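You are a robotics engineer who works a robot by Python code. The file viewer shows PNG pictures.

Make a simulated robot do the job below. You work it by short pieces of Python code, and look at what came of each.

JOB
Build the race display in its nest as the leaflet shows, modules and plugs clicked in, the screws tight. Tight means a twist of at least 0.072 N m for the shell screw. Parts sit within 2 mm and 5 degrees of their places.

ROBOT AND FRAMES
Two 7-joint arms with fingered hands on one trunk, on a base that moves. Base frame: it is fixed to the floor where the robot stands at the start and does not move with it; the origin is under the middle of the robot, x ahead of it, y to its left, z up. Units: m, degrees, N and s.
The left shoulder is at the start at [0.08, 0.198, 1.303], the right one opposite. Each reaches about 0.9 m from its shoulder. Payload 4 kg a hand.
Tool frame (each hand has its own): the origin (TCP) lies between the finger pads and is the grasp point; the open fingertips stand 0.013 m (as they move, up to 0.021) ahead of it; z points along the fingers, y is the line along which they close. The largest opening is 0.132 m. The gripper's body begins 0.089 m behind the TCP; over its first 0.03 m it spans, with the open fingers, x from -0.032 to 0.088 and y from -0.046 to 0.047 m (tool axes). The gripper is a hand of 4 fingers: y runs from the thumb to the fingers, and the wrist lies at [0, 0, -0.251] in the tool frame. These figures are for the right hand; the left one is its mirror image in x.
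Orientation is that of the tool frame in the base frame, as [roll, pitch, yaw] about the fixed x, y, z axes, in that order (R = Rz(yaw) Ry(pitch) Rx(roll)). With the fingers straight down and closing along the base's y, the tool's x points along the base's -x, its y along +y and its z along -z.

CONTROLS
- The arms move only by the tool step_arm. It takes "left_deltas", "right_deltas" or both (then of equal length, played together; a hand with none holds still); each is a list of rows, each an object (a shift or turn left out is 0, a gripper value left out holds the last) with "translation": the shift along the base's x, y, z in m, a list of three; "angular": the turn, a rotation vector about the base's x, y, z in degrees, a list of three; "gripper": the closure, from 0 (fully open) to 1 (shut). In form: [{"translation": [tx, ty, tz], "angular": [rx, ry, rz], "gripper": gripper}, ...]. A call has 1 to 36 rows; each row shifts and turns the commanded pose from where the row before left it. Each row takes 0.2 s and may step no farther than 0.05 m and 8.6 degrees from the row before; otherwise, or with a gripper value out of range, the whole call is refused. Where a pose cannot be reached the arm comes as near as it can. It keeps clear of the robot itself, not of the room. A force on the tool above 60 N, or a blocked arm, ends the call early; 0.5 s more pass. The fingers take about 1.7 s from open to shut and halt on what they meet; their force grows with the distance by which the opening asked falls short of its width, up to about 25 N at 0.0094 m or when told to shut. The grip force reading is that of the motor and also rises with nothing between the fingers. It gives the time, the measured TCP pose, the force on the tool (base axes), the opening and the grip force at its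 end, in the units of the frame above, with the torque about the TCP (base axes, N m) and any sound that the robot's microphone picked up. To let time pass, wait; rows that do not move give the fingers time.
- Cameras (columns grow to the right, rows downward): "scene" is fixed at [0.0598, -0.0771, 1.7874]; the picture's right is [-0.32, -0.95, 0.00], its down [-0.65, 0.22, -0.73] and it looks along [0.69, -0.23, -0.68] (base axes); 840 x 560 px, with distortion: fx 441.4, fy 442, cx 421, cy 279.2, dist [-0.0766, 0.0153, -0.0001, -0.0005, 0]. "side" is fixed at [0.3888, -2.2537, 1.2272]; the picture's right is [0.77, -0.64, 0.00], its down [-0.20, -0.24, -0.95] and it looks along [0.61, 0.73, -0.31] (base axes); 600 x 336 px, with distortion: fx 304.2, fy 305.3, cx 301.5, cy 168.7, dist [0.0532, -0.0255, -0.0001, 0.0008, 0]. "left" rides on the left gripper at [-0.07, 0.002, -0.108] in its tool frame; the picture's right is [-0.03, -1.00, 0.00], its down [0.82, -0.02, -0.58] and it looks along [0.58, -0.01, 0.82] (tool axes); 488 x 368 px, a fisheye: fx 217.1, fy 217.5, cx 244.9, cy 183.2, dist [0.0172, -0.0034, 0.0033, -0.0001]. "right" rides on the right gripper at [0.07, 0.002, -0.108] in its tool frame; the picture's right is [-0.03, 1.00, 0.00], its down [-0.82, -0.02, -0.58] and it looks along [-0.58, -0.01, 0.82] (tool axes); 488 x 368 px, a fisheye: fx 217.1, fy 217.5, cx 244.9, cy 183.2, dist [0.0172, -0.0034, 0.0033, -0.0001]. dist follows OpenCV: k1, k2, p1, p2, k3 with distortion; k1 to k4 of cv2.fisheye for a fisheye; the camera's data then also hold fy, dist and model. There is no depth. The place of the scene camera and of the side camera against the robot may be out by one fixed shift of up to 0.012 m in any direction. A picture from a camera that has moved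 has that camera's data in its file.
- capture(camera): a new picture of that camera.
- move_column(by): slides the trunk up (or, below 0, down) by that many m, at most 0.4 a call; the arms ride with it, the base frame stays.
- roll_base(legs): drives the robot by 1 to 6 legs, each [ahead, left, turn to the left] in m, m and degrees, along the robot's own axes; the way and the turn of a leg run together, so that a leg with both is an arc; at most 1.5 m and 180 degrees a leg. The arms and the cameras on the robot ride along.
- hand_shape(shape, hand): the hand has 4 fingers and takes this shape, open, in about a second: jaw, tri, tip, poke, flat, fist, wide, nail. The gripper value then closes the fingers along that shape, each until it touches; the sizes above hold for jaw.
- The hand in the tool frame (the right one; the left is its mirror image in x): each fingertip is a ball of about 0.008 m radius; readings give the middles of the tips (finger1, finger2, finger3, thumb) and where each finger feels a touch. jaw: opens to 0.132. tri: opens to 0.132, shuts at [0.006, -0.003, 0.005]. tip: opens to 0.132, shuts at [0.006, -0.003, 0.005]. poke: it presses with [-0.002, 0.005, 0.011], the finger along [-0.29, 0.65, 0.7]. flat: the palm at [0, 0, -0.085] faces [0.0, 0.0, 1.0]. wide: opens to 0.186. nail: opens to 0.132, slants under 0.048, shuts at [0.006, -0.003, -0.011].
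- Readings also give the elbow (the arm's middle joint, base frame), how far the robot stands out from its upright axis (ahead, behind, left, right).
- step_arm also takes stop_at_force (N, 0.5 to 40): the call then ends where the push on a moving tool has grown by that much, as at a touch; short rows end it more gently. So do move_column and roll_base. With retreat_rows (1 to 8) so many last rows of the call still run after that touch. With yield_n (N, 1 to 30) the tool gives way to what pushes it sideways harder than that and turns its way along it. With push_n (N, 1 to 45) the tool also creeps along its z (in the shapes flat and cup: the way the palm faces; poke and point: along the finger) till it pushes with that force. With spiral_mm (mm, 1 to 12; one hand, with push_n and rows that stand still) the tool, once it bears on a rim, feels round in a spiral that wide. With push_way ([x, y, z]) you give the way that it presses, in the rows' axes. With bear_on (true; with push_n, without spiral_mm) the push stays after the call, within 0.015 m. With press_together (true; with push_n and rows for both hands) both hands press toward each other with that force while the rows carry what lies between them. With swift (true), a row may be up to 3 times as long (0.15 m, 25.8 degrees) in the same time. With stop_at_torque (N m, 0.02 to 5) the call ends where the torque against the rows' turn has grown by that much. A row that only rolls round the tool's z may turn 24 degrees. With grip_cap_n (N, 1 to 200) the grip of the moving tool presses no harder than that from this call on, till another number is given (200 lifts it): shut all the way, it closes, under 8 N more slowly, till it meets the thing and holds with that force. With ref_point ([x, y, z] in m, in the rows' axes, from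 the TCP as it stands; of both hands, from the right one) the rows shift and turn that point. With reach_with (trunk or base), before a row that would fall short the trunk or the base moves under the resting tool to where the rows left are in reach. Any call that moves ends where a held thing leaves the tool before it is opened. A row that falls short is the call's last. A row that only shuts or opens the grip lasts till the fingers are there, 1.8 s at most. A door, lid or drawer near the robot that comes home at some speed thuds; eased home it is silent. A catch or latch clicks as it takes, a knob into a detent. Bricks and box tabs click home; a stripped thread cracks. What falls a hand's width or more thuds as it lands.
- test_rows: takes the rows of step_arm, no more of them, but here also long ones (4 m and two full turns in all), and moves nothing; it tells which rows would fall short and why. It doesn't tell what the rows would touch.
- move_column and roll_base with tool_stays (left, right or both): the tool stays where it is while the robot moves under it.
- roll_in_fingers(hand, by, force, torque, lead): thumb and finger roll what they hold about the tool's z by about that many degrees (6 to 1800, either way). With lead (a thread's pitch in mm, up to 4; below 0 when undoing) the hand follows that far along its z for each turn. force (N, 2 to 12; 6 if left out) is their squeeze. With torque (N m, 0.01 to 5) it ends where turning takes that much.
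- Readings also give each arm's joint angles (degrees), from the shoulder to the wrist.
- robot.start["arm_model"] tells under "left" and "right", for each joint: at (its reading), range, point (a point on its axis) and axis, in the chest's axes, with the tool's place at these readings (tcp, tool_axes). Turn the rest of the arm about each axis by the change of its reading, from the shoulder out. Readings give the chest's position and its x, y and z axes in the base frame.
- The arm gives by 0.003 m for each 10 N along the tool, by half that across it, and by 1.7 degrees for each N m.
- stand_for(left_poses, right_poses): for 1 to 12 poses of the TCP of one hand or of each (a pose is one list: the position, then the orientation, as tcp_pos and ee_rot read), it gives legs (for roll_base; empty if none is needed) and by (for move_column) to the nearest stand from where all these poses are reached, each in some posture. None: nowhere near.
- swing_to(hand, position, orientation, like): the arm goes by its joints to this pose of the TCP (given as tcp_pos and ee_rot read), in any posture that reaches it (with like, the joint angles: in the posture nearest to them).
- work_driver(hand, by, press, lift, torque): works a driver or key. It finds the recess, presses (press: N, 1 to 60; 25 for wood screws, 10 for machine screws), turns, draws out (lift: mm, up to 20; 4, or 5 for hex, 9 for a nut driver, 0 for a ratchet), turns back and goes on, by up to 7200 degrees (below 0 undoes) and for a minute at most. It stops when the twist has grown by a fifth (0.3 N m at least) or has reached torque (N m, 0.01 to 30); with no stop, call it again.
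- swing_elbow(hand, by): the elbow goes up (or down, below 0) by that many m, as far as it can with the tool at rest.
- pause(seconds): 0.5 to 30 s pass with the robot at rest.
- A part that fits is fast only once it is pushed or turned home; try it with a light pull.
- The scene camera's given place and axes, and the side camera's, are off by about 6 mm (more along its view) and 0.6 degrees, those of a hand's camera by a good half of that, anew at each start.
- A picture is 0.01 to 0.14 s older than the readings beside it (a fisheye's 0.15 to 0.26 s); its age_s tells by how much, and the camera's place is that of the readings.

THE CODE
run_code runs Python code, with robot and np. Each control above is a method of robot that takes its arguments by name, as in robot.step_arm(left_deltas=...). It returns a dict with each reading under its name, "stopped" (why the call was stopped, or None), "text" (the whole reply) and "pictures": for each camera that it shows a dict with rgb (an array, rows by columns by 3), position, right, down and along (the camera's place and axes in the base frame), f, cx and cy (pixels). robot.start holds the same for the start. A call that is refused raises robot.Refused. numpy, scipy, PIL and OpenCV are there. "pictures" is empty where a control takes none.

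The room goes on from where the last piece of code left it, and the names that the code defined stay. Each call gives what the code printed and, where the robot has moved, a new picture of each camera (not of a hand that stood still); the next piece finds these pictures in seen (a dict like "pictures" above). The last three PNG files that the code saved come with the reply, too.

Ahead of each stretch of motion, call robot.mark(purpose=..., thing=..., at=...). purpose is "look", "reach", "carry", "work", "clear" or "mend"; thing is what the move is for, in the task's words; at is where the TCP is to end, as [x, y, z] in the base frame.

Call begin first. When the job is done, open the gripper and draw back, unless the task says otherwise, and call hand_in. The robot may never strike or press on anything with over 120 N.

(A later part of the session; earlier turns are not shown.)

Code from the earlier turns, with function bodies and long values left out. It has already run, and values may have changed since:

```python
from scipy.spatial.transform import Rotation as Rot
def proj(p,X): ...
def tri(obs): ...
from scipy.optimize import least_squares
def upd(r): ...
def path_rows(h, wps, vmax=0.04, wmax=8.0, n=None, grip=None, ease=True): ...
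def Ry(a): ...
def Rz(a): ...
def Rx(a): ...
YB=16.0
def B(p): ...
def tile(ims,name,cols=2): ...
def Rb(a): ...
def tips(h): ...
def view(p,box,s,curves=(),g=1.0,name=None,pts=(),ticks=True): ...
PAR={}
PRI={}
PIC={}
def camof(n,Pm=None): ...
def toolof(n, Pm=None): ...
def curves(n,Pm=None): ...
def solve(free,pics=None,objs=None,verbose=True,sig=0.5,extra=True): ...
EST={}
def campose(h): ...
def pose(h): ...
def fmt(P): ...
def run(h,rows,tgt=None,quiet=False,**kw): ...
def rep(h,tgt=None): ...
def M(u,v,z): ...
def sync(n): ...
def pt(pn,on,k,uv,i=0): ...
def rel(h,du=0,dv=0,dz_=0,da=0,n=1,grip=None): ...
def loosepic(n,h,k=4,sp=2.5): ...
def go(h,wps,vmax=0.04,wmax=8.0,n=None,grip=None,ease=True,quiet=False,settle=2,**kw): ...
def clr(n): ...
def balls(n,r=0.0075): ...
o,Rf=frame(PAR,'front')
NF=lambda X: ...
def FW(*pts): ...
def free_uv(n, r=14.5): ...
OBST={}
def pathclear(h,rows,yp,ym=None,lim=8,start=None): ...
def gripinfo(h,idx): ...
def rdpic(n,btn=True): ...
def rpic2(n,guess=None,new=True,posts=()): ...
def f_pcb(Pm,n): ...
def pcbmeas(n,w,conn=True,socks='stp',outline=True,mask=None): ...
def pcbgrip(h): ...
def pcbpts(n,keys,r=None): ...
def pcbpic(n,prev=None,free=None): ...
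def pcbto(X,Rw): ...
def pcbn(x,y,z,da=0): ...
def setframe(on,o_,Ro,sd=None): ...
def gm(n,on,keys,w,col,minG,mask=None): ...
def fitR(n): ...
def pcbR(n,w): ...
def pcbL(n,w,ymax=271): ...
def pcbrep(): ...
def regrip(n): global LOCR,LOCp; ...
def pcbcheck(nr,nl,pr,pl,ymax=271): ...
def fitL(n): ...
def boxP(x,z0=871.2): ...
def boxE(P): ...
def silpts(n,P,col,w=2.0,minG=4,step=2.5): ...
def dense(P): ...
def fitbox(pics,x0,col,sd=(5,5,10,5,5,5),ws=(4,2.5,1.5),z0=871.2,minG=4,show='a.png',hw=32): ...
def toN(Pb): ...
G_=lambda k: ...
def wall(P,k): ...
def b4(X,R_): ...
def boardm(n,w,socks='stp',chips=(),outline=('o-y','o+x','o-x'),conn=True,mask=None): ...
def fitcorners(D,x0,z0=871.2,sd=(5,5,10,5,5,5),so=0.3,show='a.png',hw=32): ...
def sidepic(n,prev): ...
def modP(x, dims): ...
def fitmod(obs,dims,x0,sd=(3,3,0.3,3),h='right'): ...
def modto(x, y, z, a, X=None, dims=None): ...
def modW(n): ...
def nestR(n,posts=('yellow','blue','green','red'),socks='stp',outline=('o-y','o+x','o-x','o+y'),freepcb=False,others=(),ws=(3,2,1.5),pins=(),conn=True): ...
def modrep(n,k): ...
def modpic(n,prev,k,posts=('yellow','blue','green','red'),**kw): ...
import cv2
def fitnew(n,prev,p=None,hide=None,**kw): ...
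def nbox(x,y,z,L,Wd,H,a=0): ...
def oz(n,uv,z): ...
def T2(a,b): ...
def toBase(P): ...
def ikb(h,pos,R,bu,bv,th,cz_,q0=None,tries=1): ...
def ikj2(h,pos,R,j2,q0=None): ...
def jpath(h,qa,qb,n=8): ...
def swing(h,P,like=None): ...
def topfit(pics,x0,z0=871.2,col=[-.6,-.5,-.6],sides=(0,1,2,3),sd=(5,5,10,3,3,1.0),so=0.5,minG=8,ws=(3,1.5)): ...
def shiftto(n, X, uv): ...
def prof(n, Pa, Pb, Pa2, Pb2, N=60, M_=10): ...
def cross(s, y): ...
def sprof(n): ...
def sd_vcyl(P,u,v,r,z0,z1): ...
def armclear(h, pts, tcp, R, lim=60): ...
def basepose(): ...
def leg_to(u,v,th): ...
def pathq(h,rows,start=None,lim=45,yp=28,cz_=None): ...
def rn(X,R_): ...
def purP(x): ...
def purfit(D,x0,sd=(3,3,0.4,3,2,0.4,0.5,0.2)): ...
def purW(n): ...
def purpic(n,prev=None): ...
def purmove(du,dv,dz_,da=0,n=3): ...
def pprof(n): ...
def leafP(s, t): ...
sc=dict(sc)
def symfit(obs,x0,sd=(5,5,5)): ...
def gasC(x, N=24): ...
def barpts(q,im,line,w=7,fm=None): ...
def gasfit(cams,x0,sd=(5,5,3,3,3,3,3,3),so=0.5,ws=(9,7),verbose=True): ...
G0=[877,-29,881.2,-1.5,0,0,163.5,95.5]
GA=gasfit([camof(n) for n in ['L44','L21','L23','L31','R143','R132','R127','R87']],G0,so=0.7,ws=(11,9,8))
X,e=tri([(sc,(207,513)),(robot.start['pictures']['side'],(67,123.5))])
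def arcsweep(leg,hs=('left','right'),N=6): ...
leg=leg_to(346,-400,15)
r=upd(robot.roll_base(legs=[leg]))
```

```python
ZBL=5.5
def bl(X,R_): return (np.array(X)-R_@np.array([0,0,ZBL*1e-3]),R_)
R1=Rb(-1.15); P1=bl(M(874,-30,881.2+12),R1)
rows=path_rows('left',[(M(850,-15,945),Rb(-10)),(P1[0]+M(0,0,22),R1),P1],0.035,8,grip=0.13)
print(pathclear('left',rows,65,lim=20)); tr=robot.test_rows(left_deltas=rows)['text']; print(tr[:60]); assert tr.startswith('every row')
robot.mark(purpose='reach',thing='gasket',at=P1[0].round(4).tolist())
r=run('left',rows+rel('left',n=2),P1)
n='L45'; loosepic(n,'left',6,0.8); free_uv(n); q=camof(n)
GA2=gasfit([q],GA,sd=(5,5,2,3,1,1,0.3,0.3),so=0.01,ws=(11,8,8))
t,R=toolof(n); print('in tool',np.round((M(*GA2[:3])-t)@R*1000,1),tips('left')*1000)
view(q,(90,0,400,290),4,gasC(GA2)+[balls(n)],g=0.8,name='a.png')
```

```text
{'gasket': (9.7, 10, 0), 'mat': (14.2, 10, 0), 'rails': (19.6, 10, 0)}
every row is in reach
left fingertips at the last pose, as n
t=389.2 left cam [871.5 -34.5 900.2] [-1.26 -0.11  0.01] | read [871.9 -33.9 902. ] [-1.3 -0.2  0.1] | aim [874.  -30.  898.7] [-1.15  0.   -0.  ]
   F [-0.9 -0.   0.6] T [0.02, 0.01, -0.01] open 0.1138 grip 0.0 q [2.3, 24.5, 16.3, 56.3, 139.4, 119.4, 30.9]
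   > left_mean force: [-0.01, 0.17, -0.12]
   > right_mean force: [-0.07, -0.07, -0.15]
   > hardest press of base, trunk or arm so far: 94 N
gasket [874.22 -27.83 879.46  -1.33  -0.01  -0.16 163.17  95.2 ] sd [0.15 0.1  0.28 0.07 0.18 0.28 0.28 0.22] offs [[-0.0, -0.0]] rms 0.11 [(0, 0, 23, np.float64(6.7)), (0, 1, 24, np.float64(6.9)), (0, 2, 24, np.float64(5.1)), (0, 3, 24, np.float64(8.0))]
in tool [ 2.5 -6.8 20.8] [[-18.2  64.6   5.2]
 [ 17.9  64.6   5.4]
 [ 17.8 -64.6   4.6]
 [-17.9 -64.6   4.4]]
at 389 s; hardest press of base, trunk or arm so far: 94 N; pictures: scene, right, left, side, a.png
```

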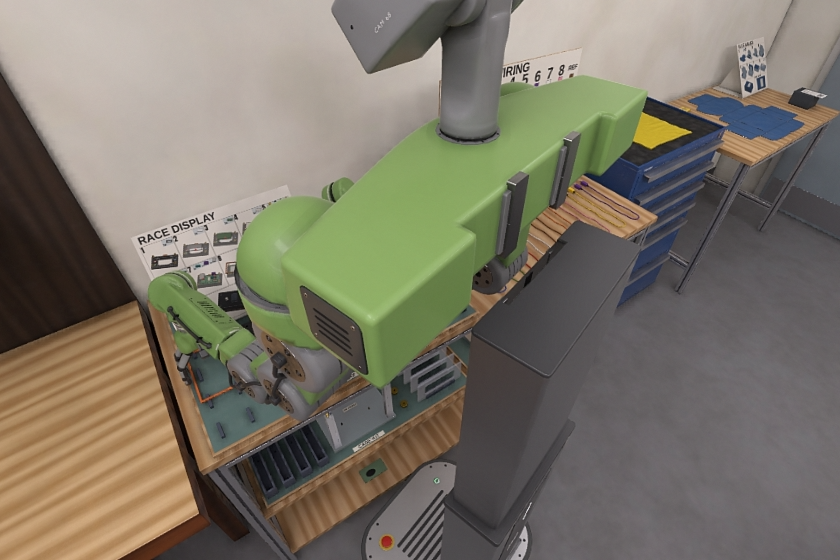

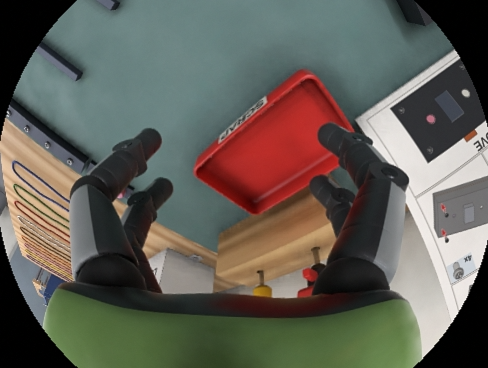

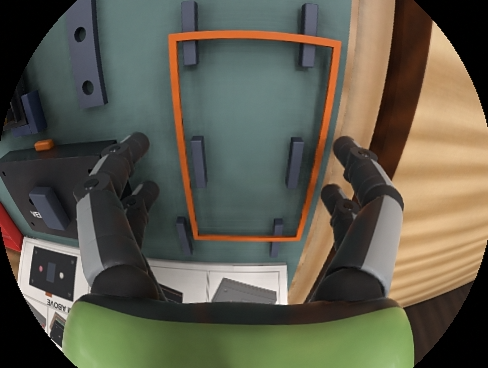

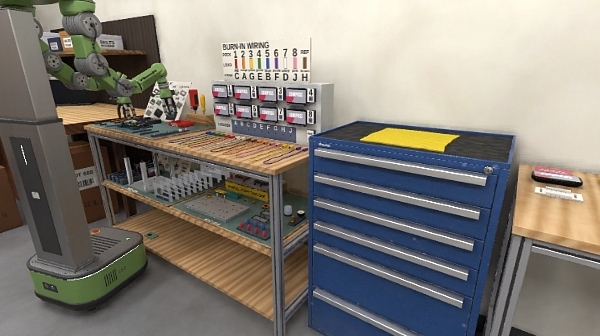

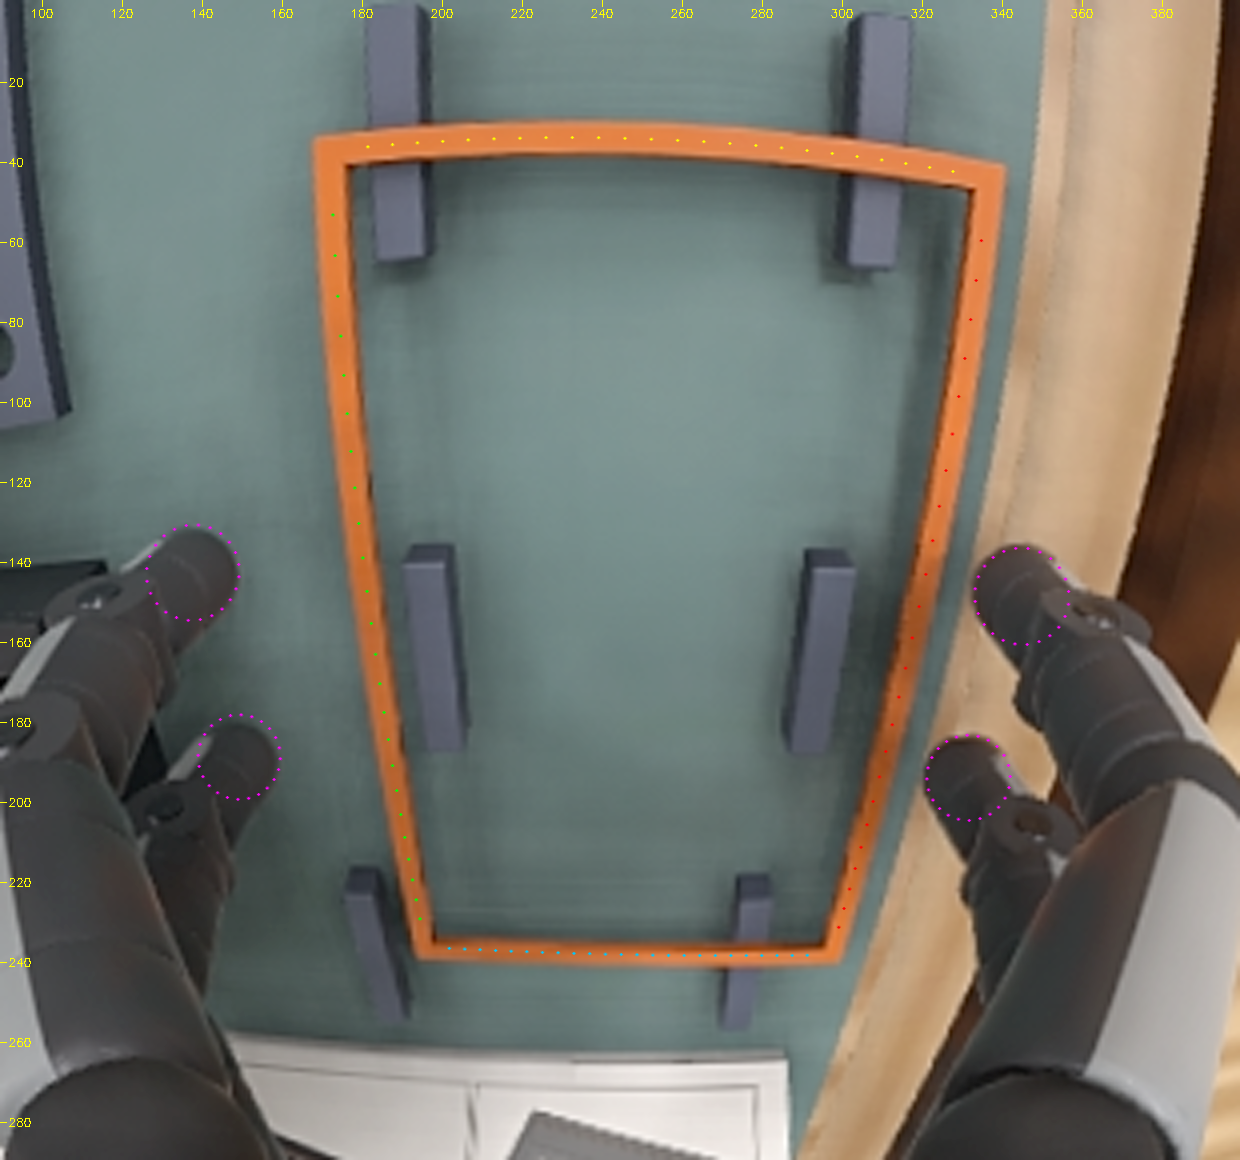

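```python
robot.mark(purpose='reach',thing='gasket',at=(pose('left')[0]+M(2.5,6.8,-15)).round(4).tolist())
r=run('left',rel('left',2.3,6.2,-7,n=2)+rel('left',0,0,-7.5,n=3)+rel('left',n=2),None,stop_at_force=2)
n='L46'; loosepic(n,'left',6,0.8); free_uv(n); q=camof(n)
GA2=gasfit([q],GA2,sd=(5,5,2,3,1,1,0.1,0.1),so=0.01,ws=(11,8,8))
t,R=toolof(n); print('in tool',np.round((M(*GA2[:3])-t)@R*1000,1),tips('left')*1000)
view(q,(90,0,400,290),4,gasC(GA2)+[balls(n)],g=0.8,name='a.png')
```

```text
t=390.8 left cam [874.  -26.3 887.1] [-1.23  0.16  0.03] | read [876.4 -27.2 887.1] [-1.2  0.   0.2]
   F [0.6 1.3 0.5] T [0.01, 0.0, -0.01] open 0.1138 grip 0.0 q [2.9, 27.2, 13.3, 53.4, 141.9, 114.9, 32.7]
   > left_mean force: [0.02, 0.4, -0.61]
   > right_mean force: [0.31, 0.08, -0.25]
   > hardest press of base, trunk or arm so far: 94 N
gasket [873.21 -27.03 880.94  -1.27   0.02  -0.52 163.16  95.21] sd [0.08 0.1  0.13 0.06 0.11 0.26 0.1  0.09] offs [[-0.0, 0.0]] rms 0.1 [(0, 0, 24, np.float64(7.5)), (0, 1, 24, np.float64(7.4)), (0, 2, 24, np.float64(5.1)), (0, 3, 24, np.float64(8.9))]
in tool [-0.7  0.8  6.2] [[-18.2  64.6   5.2]
 [ 17.9  64.6   5.4]
 [ 17.8 -64.6   4.6]
 [-17.9 -64.6   4.4]]
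at 391 s; hardest press of base, trunk or arm so far: 94 N; pictures: scene, left, side, a.png
```

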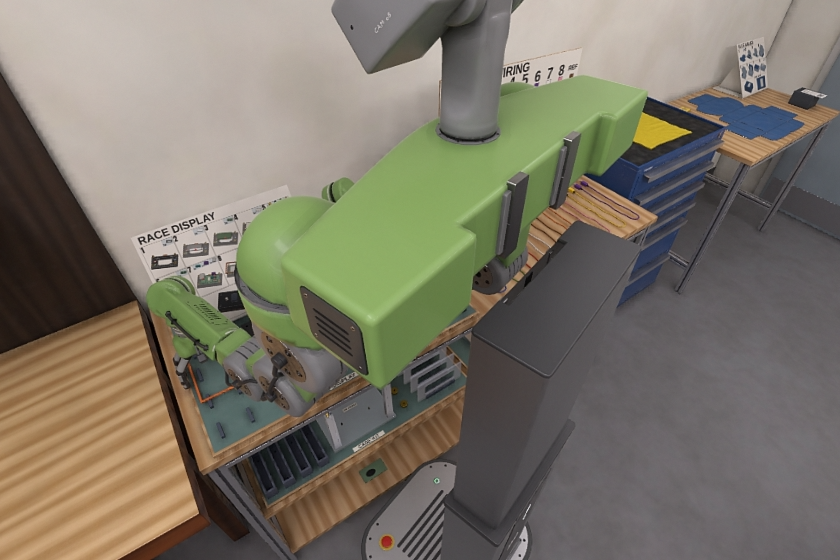

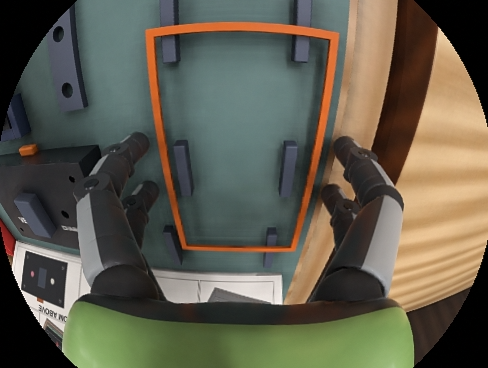

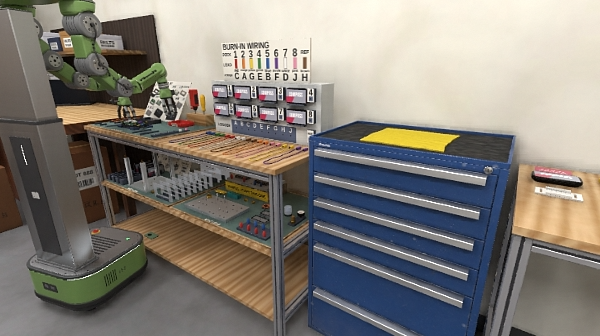

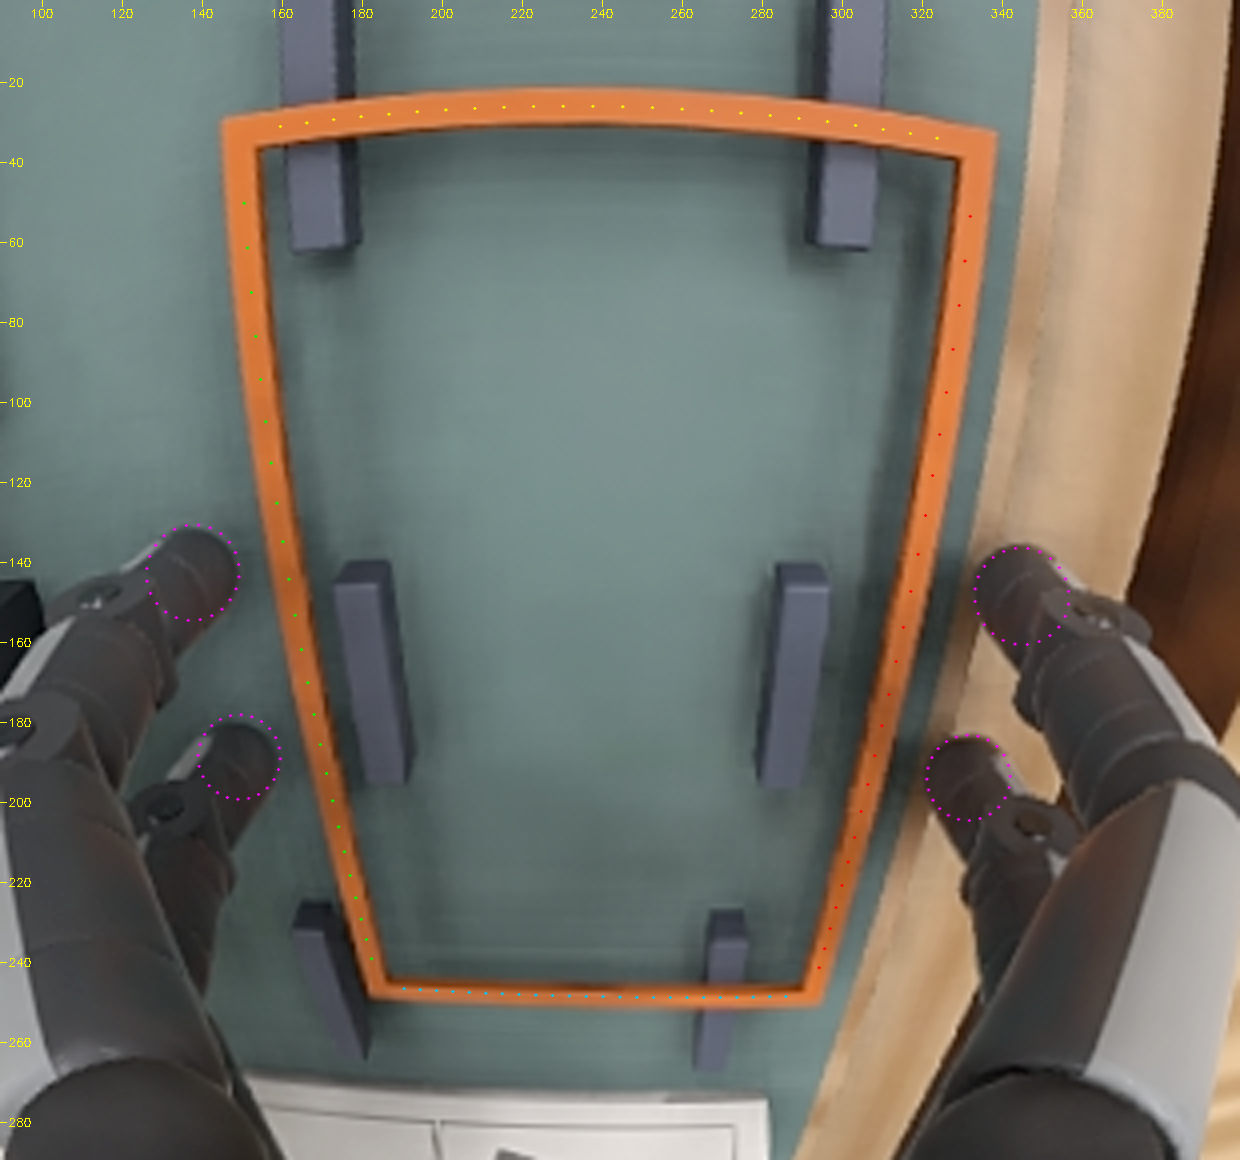

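```python
robot.mark(purpose='reach',thing='gasket',at=(pose('left')[0]+M(0,-0.7,-0.9)).round(4).tolist())
r=run('left',rel('left',0,-0.7,-0.9,n=1)+rel('left',n=1)+rel('left',n=1,grip=1.0)+rel('left',n=2),None,grip_cap_n=3.5)
gripinfo('left',range(4))
n='L47'; loosepic(n,'left',6,0.8); free_uv(n); q=camof(n)
GA2=gasfit([q],GA2,sd=(5,5,2,3,2,2,0.1,1),so=0.01,ws=(11,8,8))
t,R=toolof(n); print('in tool',np.round((M(*GA2[:3])-t)@R*1000,1),tips('left')*1000)
view(q,(90,0,400,290),4,gasC(GA2)+[balls(n)],g=0.8,name='a.png')
```

```text
t=392.8 left cam [873.8 -26.3 886.8] [-1.23  0.14  0.05] | read [876.2 -27.3 886.8] [-1.2  0.   0.2]
   F [ 0.2 -0.5  0.7] T [0.01, 0.03, 0.02] open 0.0966 grip 4.5 q [2.9, 27.2, 13.3, 53.4, 141.9, 114.8, 32.8]
   > left_mean force: [-0.03, 0.09, 0.16]
   > left_touch: [[-0.018, 0.049, 0.005], [0.0182, 0.0479, 0.0052], [0.0177, -0.051, 0.0056], [-0.0175, -0.0511, 0.0045]]
   > right_mean force: [-0.05, 0.06, 0.0]
   > hardest press of base, trunk or arm so far: 94 N
  tip [-18.3  55.5   4.5] touch [-18.  49.   5.] vec in bench [ 0.4  6.5 -0.5]
  tip [17.5 54.4  5.5] touch [18.2 47.9  5.2] vec in bench [0.8 6.5 0.3]
  tip [ 18.2 -57.4   4.8] touch [ 17.7 -51.    5.6] vec in bench [-0.6 -6.4 -0.8]
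  tip [-17.3 -58.    5.8] touch [-17.5 -51.1   4.5] vec in bench [-0.3 -6.9  1.3]
gasket [873.12 -25.43 880.39  -1.77   0.02  -0.58 163.16  95.2 ] sd [0.08 0.11 0.25 0.06 0.18 0.26 0.1  0.27] offs [[-0.0, -0.0]] rms 0.1 [(0, 0, 18, np.float64(7.2)), (0, 1, 17, np.float64(7.5)), (0, 2, 24, np.float64(5.1)), (0, 3, 24, np.float64(8.9))]
in tool [-0.7 -0.8  6.4] [[-18.3  55.5   4.5]
 [ 17.5  54.4   5.5]
 [ 18.2 -57.4   4.8]
 [-17.3 -58.    5.8]]
at 393 s; hardest press of base, trunk or arm so far: 94 N; pictures: scene, left, side, a.png
```

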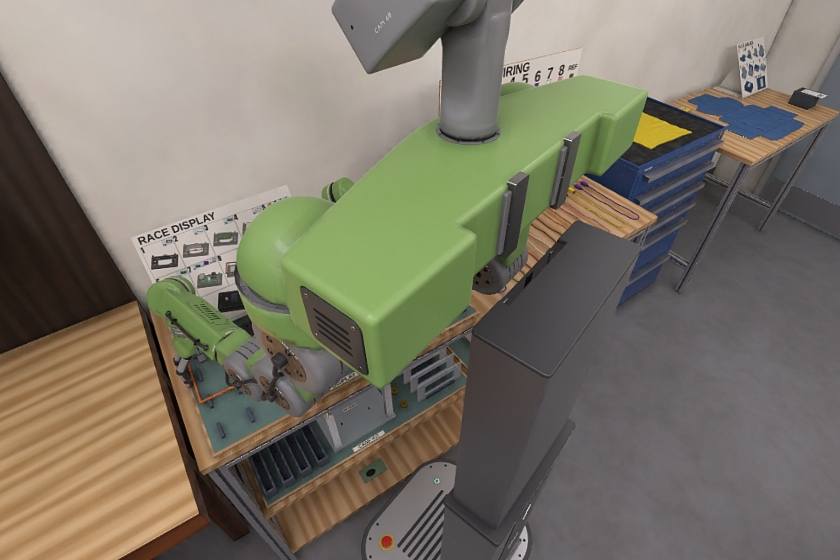

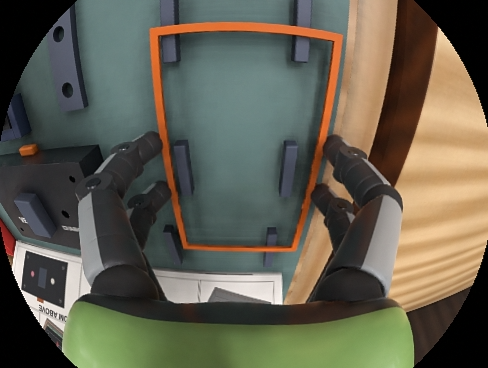

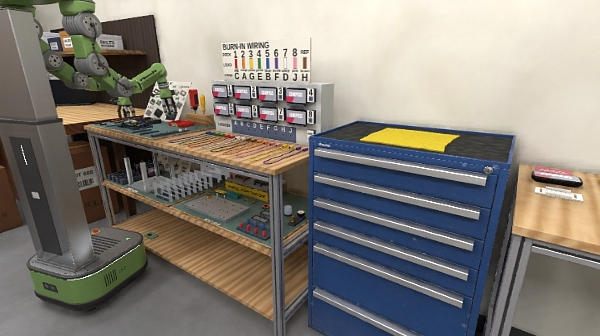

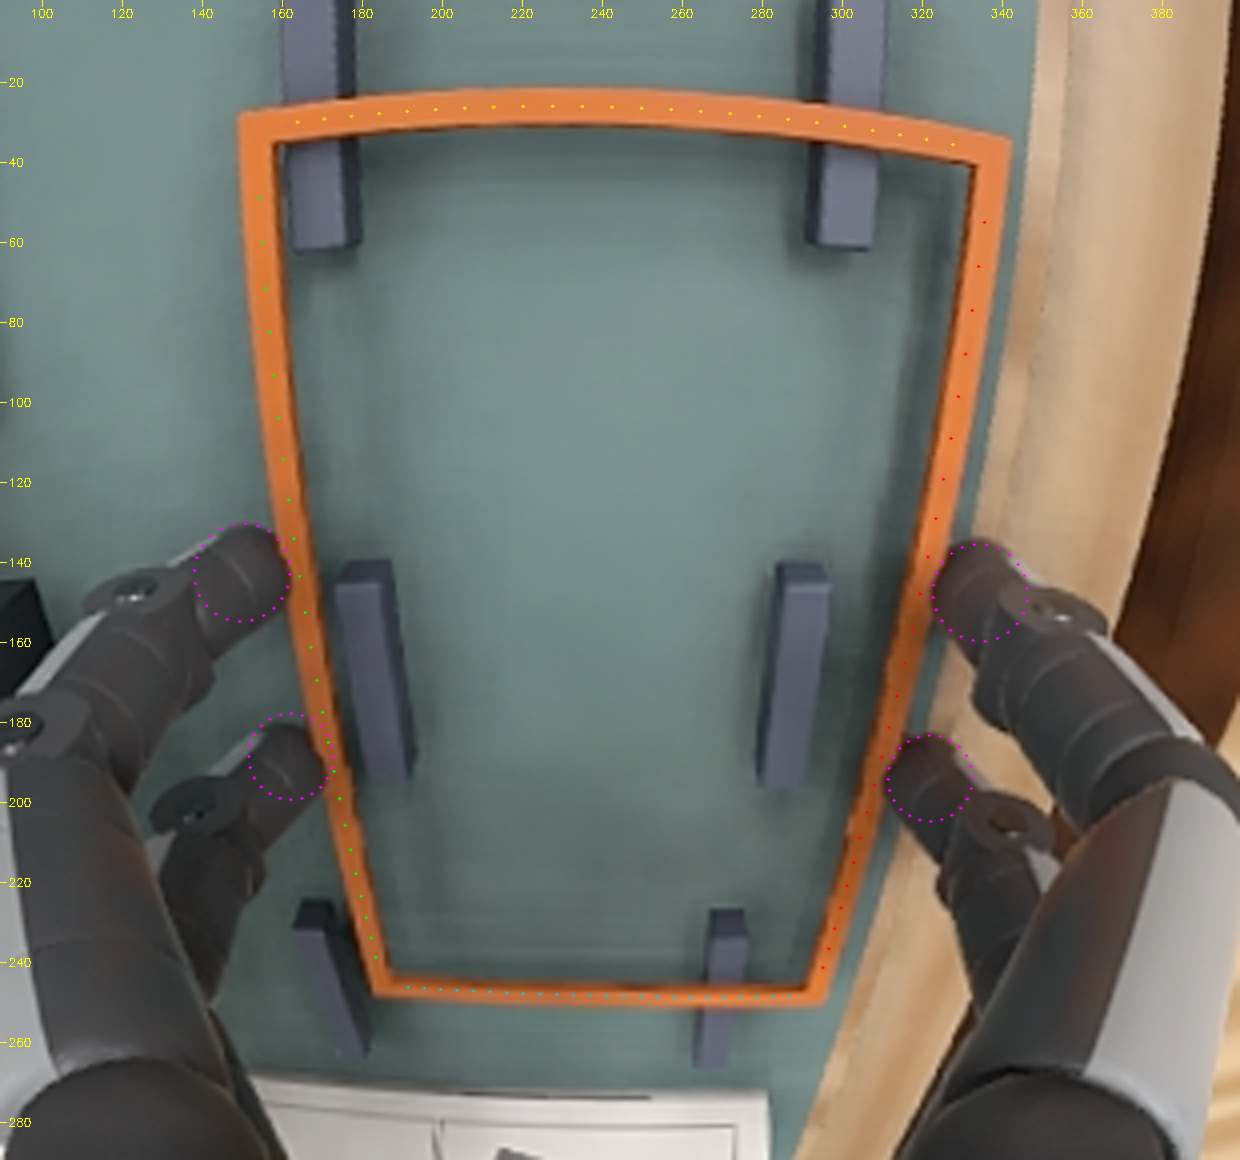

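```python
def gas_in_tool(n,x):
    t,R=toolof(n); return (M(*x[:3])-t)@R, R.T@(Rz(YB+x[3])@Ry(x[4])@Rx(x[5]))
GT=gas_in_tool('L47',GA2)
def gasto(x,y,z,a=-90):
    Rg=Rf@Rz(a); Rt=Rg@GT[1].T; return (FW((x,y,z))[0]-Rt@GT[0],Rt)
def gas_from_tool(n):
    t,R=toolof(n); Rg=Rz(-YB)@R@GT[1]; e=Rot.from_matrix(Rg).as_euler('xyz',degrees=True); return np.r_[B(t+R@GT[0])*1000,e[2],e[1],e[0],163.16,95.2]
OBST.pop('gasket')
t,R=pose('left'); P1=gasto(0,0,38); print(fmt(P1))
rows=path_rows('left',[(t+M(0,0,22),R),(M(858,-75,938),Rb(-20)),(M(788,-275,942),Rb(-84)),(P1[0]+M(0,0,9),P1[1]),P1],0.03,7)
print(len(rows),pathclear('left',rows,56,lim=25)); tr=robot.test_rows(left_deltas=rows)['text']; print(tr[:60]); assert tr.startswith('every row')
robot.mark(purpose='carry',thing='gasket',at=P1[0].round(4).tolist())
r=run('left',rows+rel('left',n=2),P1)
n='L48'; loosepic(n,'left',6,2.0); free_uv(n); q=camof(n)
view(q,(90,0,400,290),4,gasC(gas_from_tool(n))+[np.vstack(list(curves('front').values()))],g=0.6,name='a.png')
```

```text
[ 775.7 -306.4  926. ] [-89.98   0.12   0.63]
16 {'mat': (9.2, 0, 0), 'rails': (6.6, 0, 0), 'back': (21.8, 10, 0), 'post': (14.4, 11, 0), 'silver': (20.0, 10, 0), 'lip': (20.2, 15, 0), 'board': (22.1, 15, 0)}
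every row is in reach
left fingertips at the last pose, as n
t=396.6 left cam [ 777.  -308.1  925.8] [-89.82   0.29   0.54] | read [ 777.8 -307.9  924.7] [-89.9   0.2   0.5] | aim [ 775.7 -306.4  926. ] [-89.98   0.12   0.63]
   F [-0.2  0.1  0.4] T [-0.01, -0.03, 0.02] open 0.0956 grip 3.4 q [-32.1, -5.2, 39.8, 72.5, 128.9, 135.4, -33.7]
   > left_mean force: [0.5, -0.24, -0.14]
   > left_touch: [[-0.0181, 0.0494, 0.005], [0.0181, 0.0491, 0.0048], [0.0179, -0.0512, 0.0049], [-0.0172, -0.0512, 0.0053]]
   > right_mean force: [-0.48, -0.03, 0.22]
   > hardest press of base, trunk or arm so far: 94 N
at 397 s; hardest press of base, trunk or arm so far: 94 N; pictures: scene, left, side, a.png
```

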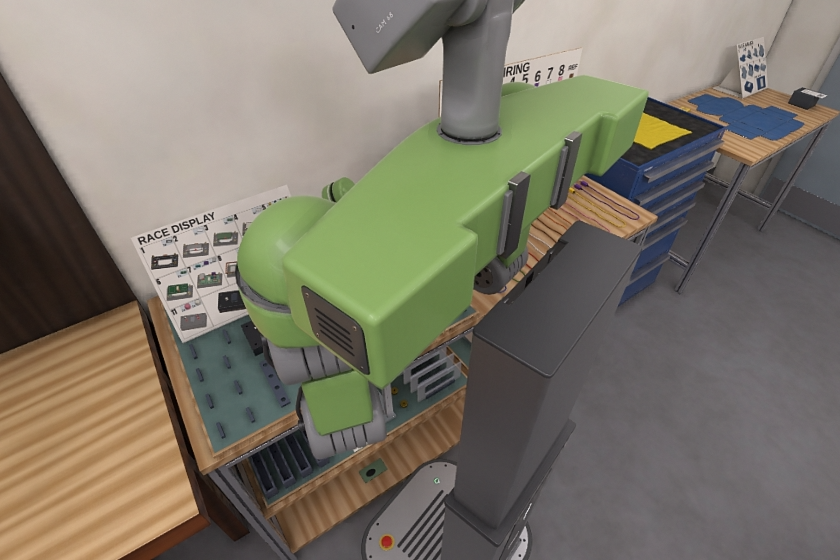

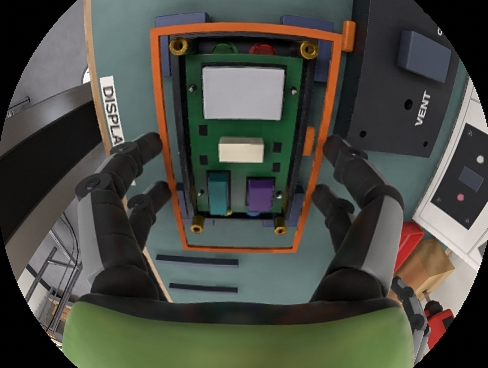

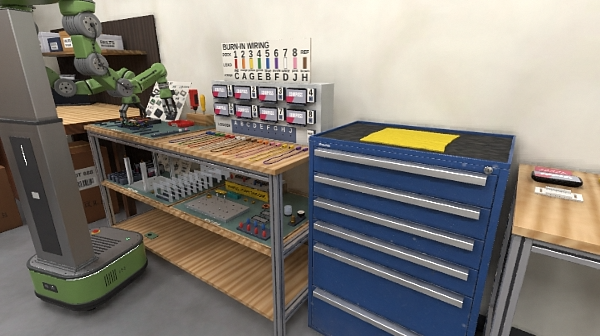

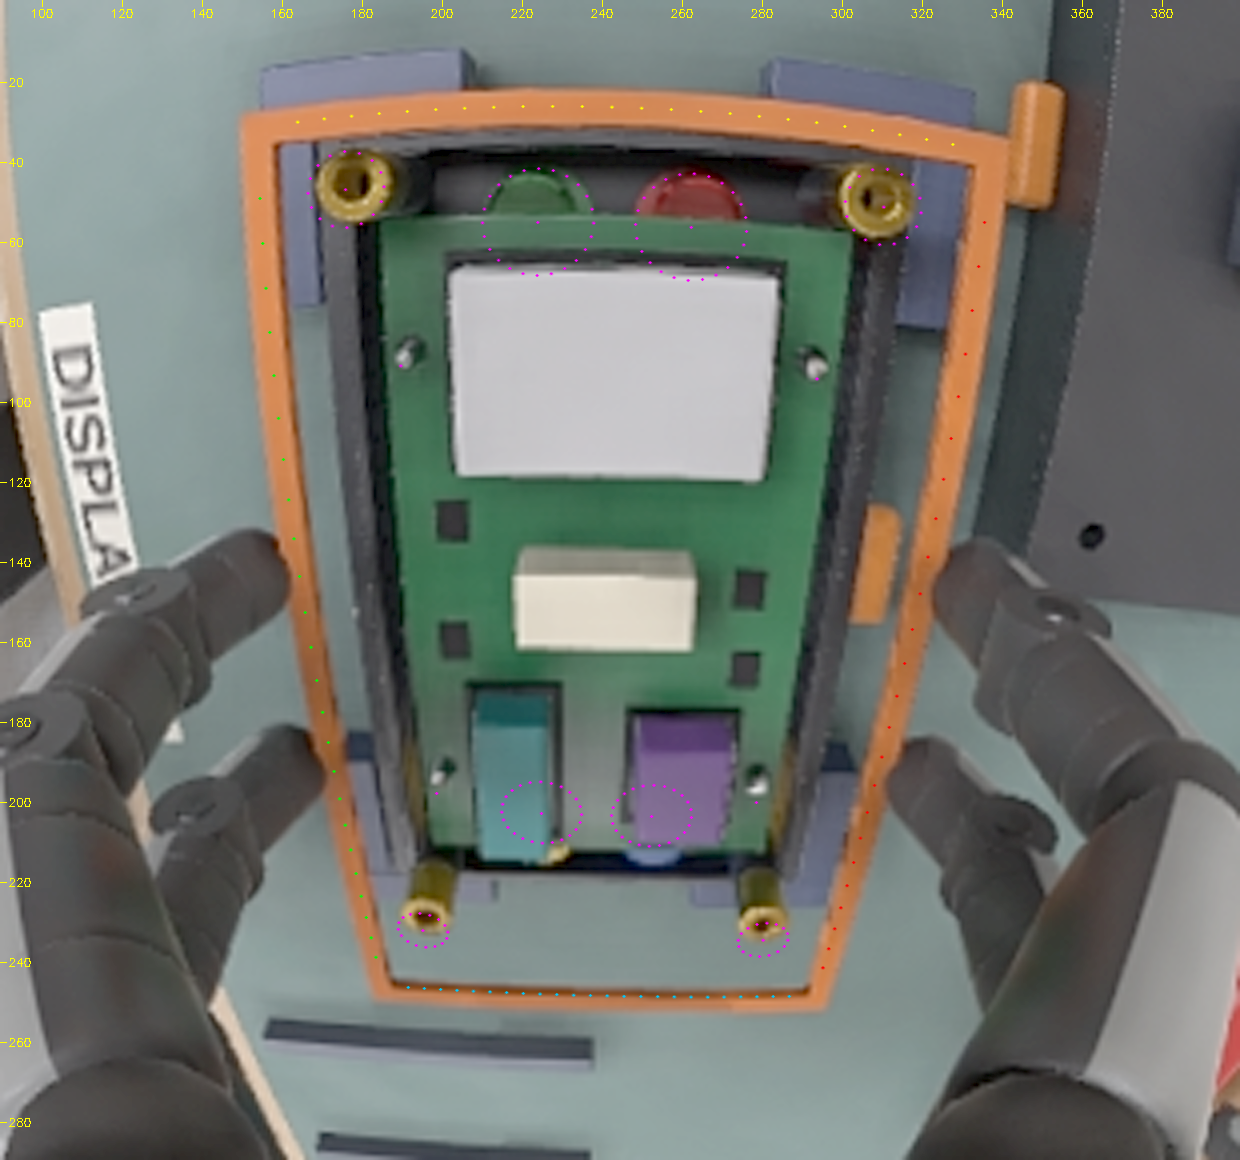

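```python
def postpic(n,P,pins=None):
    clr(n)
    for k,uv in P.items(): pt(n,'front','pc_'+k,uv)
    for k,uv in (pins or {}).items(): pt(n,'front','n_'+k,uv)
    for i in range(3,6): PRI[f'pic.{n}.{i}']=(0,0.25)
    solve(['pic.'+n],[n],['front'],True,extra=False); sync(n)
def gasrep(n):
    global GT
    x=gasfit([camof(n)],gas_from_tool(n),sd=(3,3,2,3,2,2,0.1,0.1),so=0.01,ws=(9,8),verbose=False); GT=gas_in_tool(n,x)
    print('gasket nest',NF(M(*x[:3])),'yaw',round(x[3]+90.52,2),'pitch,roll',np.round(x[4:6],2),'in tool',np.round(GT[0]*1000,1)); return x
q=camof('L48'); C=curves('front'); ks=['pc_green','pc_red','pc_yellow','pc_blue','n_green','n_red','n_yellow','n_blue']
def crops(n,ks,hw=13,s=15,name='a.png',on='front',cols=4):
    q=camof(n); C=curves(on); ims=[]
    for k in ks:
        uv=proj(q,C[k])[0]; x0,y0=int(np.clip(uv[0]-hw,0,488-2*hw)),int(np.clip(uv[1]-hw,0,368-2*hw)); ims.append(view(q,(x0,y0,x0+2*hw,y0+2*hw),s,[C[k]]+([C['p_'+k[3:]]] if k.startswith('pc_') else []),g=0.7))
    tile(ims,name,cols)
postpic('L48',{'green':(177.8,45.6),'red':(308.5,49.3),'yellow':(195.7,228),'blue':(279.8,230.5)})
crops('L48',ks); gasrep('L48')
```

```text
pic.L48 0=0.31(0.65) 1=-0.66(0.63) 2=3.35(0.80) 3=-0.10(0.23) 4=-0.03(0.24) 5=-0.02(0.17)
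med|r| 0.21 bad: []
gasket nest [ 1.6 -2.7 41.6] yaw 0.2 pitch,roll [-0.56 -0.19] in tool [-0.6 -1.   6.1]
at 397 s; hardest press of base, trunk or arm so far: 94 N; pictures: a.png
```

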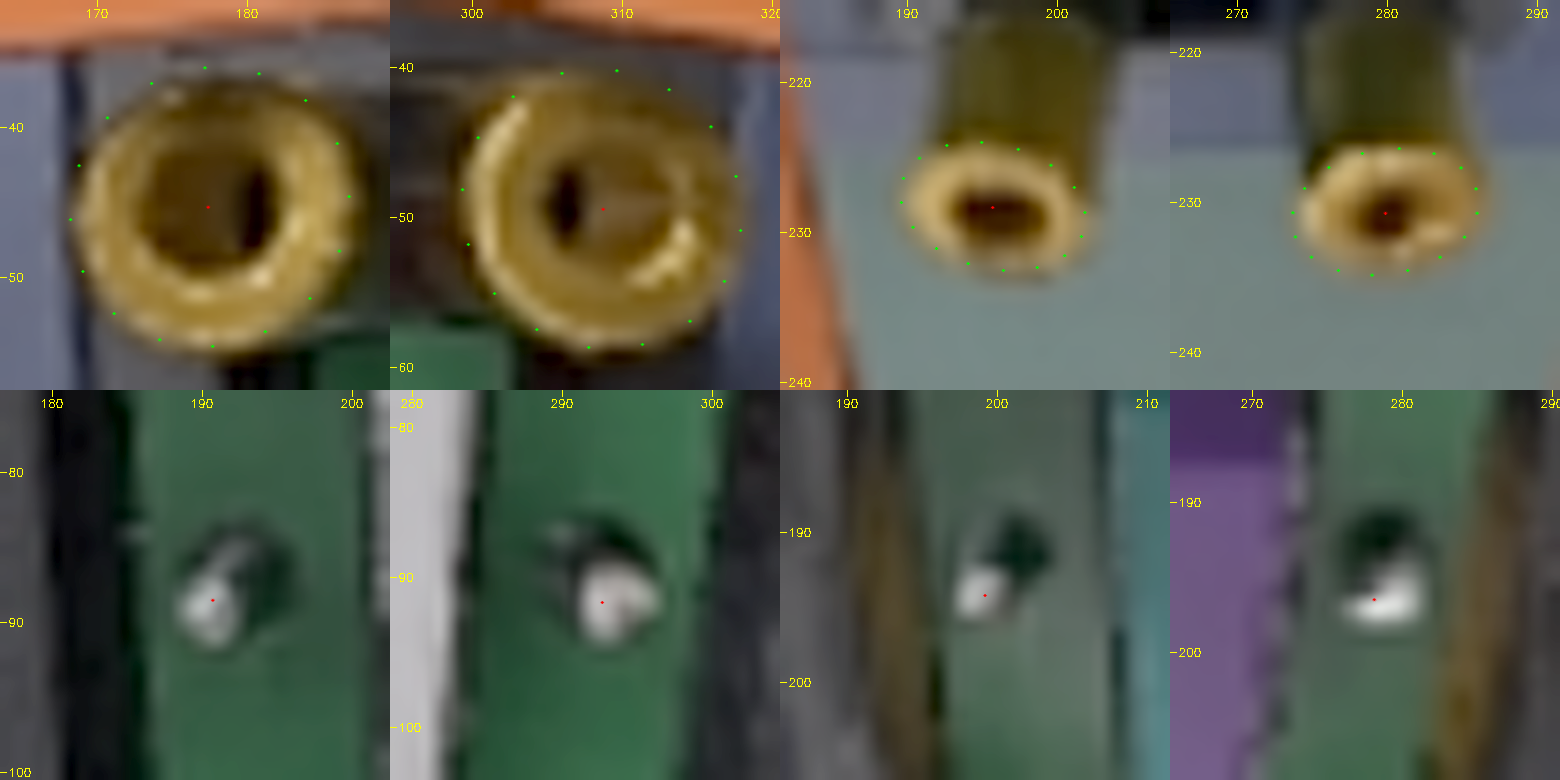

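```python
postpic('L48',{'green':(177.6,45.9),'red':(308.5,49.6),'yellow':(195.9,228.7),'blue':(279.9,230.6)}); x=gasrep('L48')
P1=gasto(0,0,17.5); P0=gasto(0.1,-0.2,33); print(fmt(pose('left')),fmt(P1))
robot.mark(purpose='carry',thing='gasket',at=P1[0].round(4).tolist())
r=go('left',[P0,P1],0.007,3,stop_at_force=2)
n='L49'; loosepic(n,'left',6,2.0); free_uv(n)
o1=(toolof('L48')[0]-PIC['L48']['tcp'])*1000
for i in range(3): PAR[f'pic.{n}.{i}']=o1[i]*0.7
crops(n,ks[:4],15,13)
view(camof(n),(110,0,370,280),5,[],g=0.6,name='b.png')
```

```text
pic.L48 0=0.23(0.65) 1=-0.52(0.62) 2=3.10(0.80) 3=-0.08(0.22) 4=-0.03(0.24) 5=-0.05(0.17)
med|r| 0.19 bad: []
gasket nest [ 1.6 -2.5 41.3] yaw 0.17 pitch,roll [-0.54 -0.18] in tool [-0.6 -1.   6.1]
[ 777.1 -308.8  929. ] [-89.87   0.2    0.55] [ 775.5 -306.4  905.1] [-90.04   0.74   0.73]
t=398.3 left cam [ 775.1 -305.7  900.5] [-90.3    0.7    0.71] | read [ 775.5 -305.2  901.8] [-90.4   0.6   0.7] | aim [ 775.5 -306.4  905.1] [-90.04   0.74   0.73]
   F [-0.9 -0.9 -0.3] T [-0.01, 0.0, 0.0] open 0.0956 grip 3.5 q [-32.0, -4.6, 35.8, 72.6, 132.4, 129.6, -30.4]
   > left_mean force: [0.12, -0.22, -0.09]
   > left_touch: [[-0.018, 0.0482, 0.0049], [0.0173, 0.049, 0.0046], [0.018, -0.051, 0.0044], [-0.0174, -0.0517, 0.0045]]
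   > right_mean force: [-0.3, -0.08, -0.39]
   > hardest press of base, trunk or arm so far: 94 N
at 398 s; hardest press of base, trunk or arm so far: 94 N; pictures: scene, left, side, a.png, b.png
```

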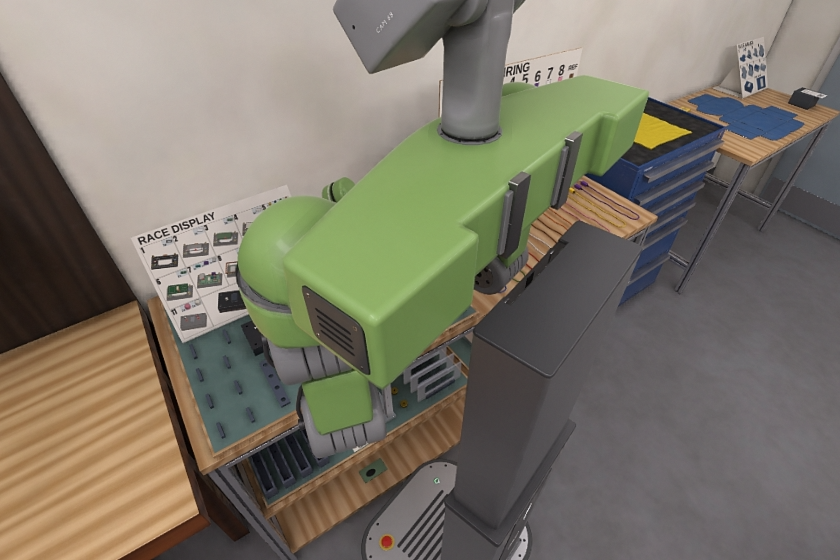

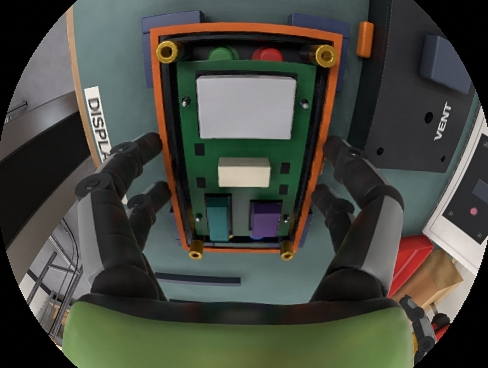

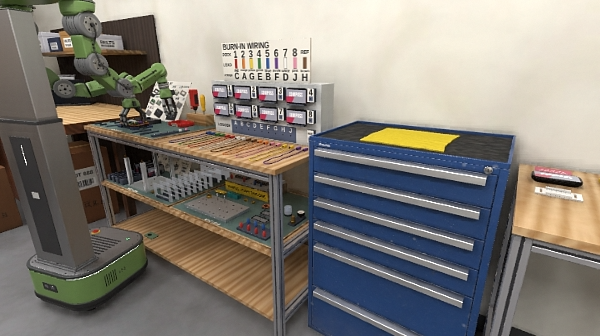

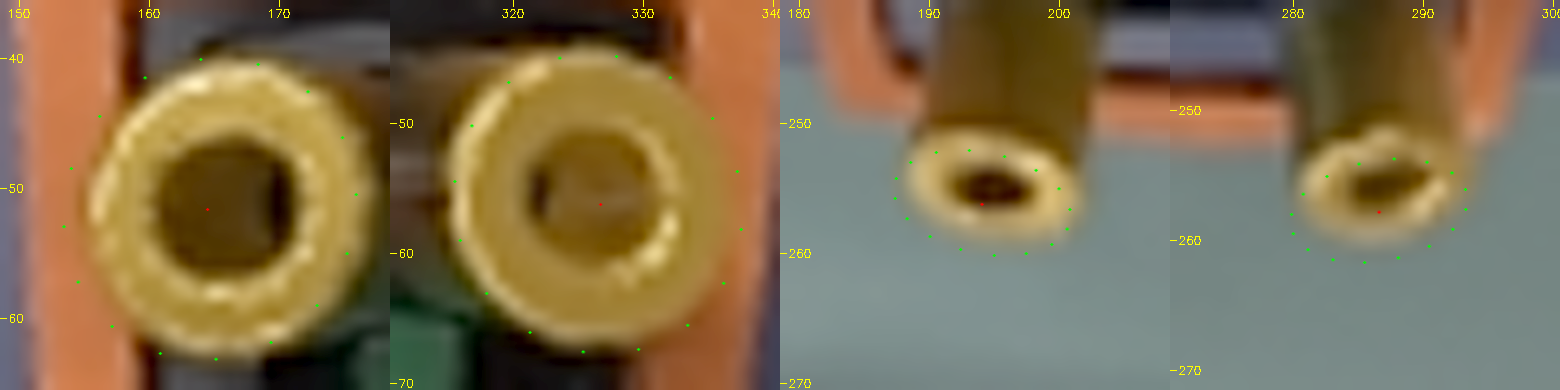

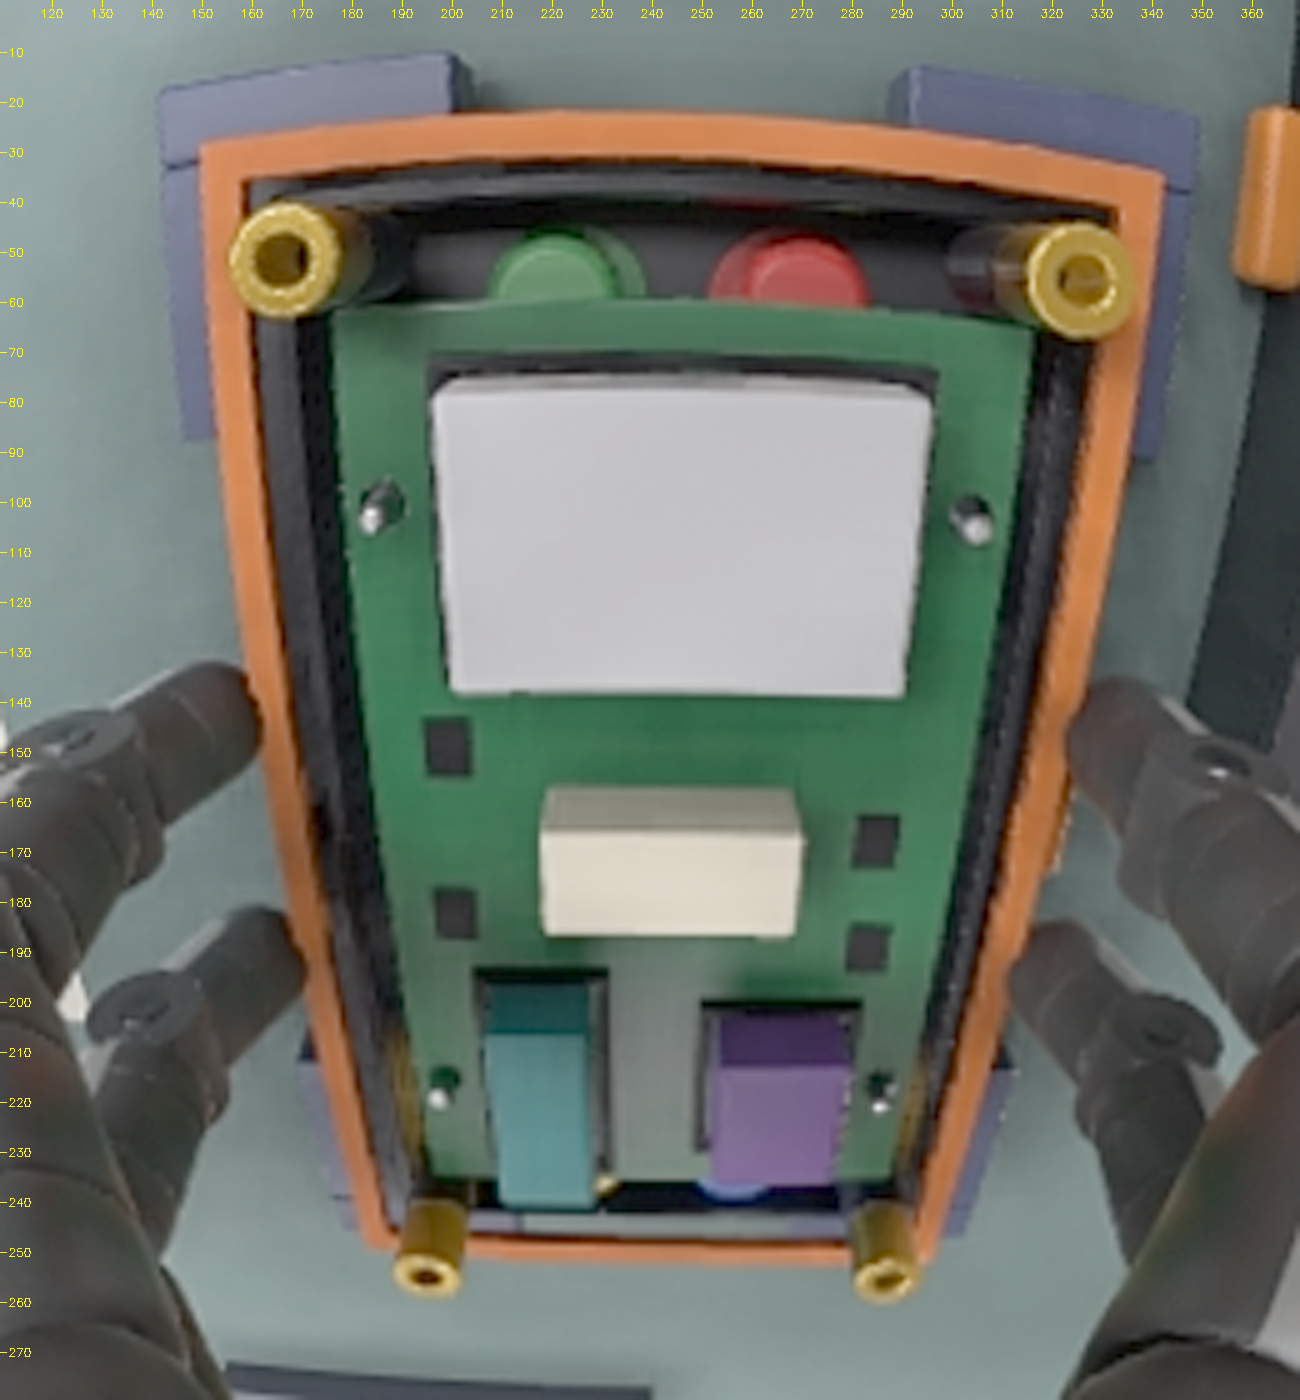

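```python
postpic('L49',{'green':(166.2,51.5),'red':(326.0,55.7),'yellow':(195.1,254.8),'blue':(286.7,255.7)}); x=gasrep('L49')
lipc=FW(*np.vstack([np.linspace((sx*44,-77.5,10.5),(sx*44,77.5,10.5),30) for sx in (1,-1)]+[np.linspace((-44,sy*77.5,10.5),(44,sy*77.5,10.5),20) for sy in (1,-1)]))
view(camof('L49'),(140,10,350,110),8,[lipc],g=0.4,name='a.png')
view(camof('L49'),(160,190,320,270),10,[lipc],g=0.4,name='b.png')
```

```text
pic.L49 0=-0.10(0.55) 1=-0.52(0.49) 2=3.50(0.66) 3=-0.07(0.22) 4=-0.03(0.24) 5=-0.06(0.17)
med|r| 0.23 bad: []
gasket nest [-0.8  0.  16.8] yaw -0.31 pitch,roll [-0.16  0.02] in tool [-0.6 -0.9  5.8]
at 398 s; hardest press of base, trunk or arm so far: 94 N; pictures: a.png, b.png
```

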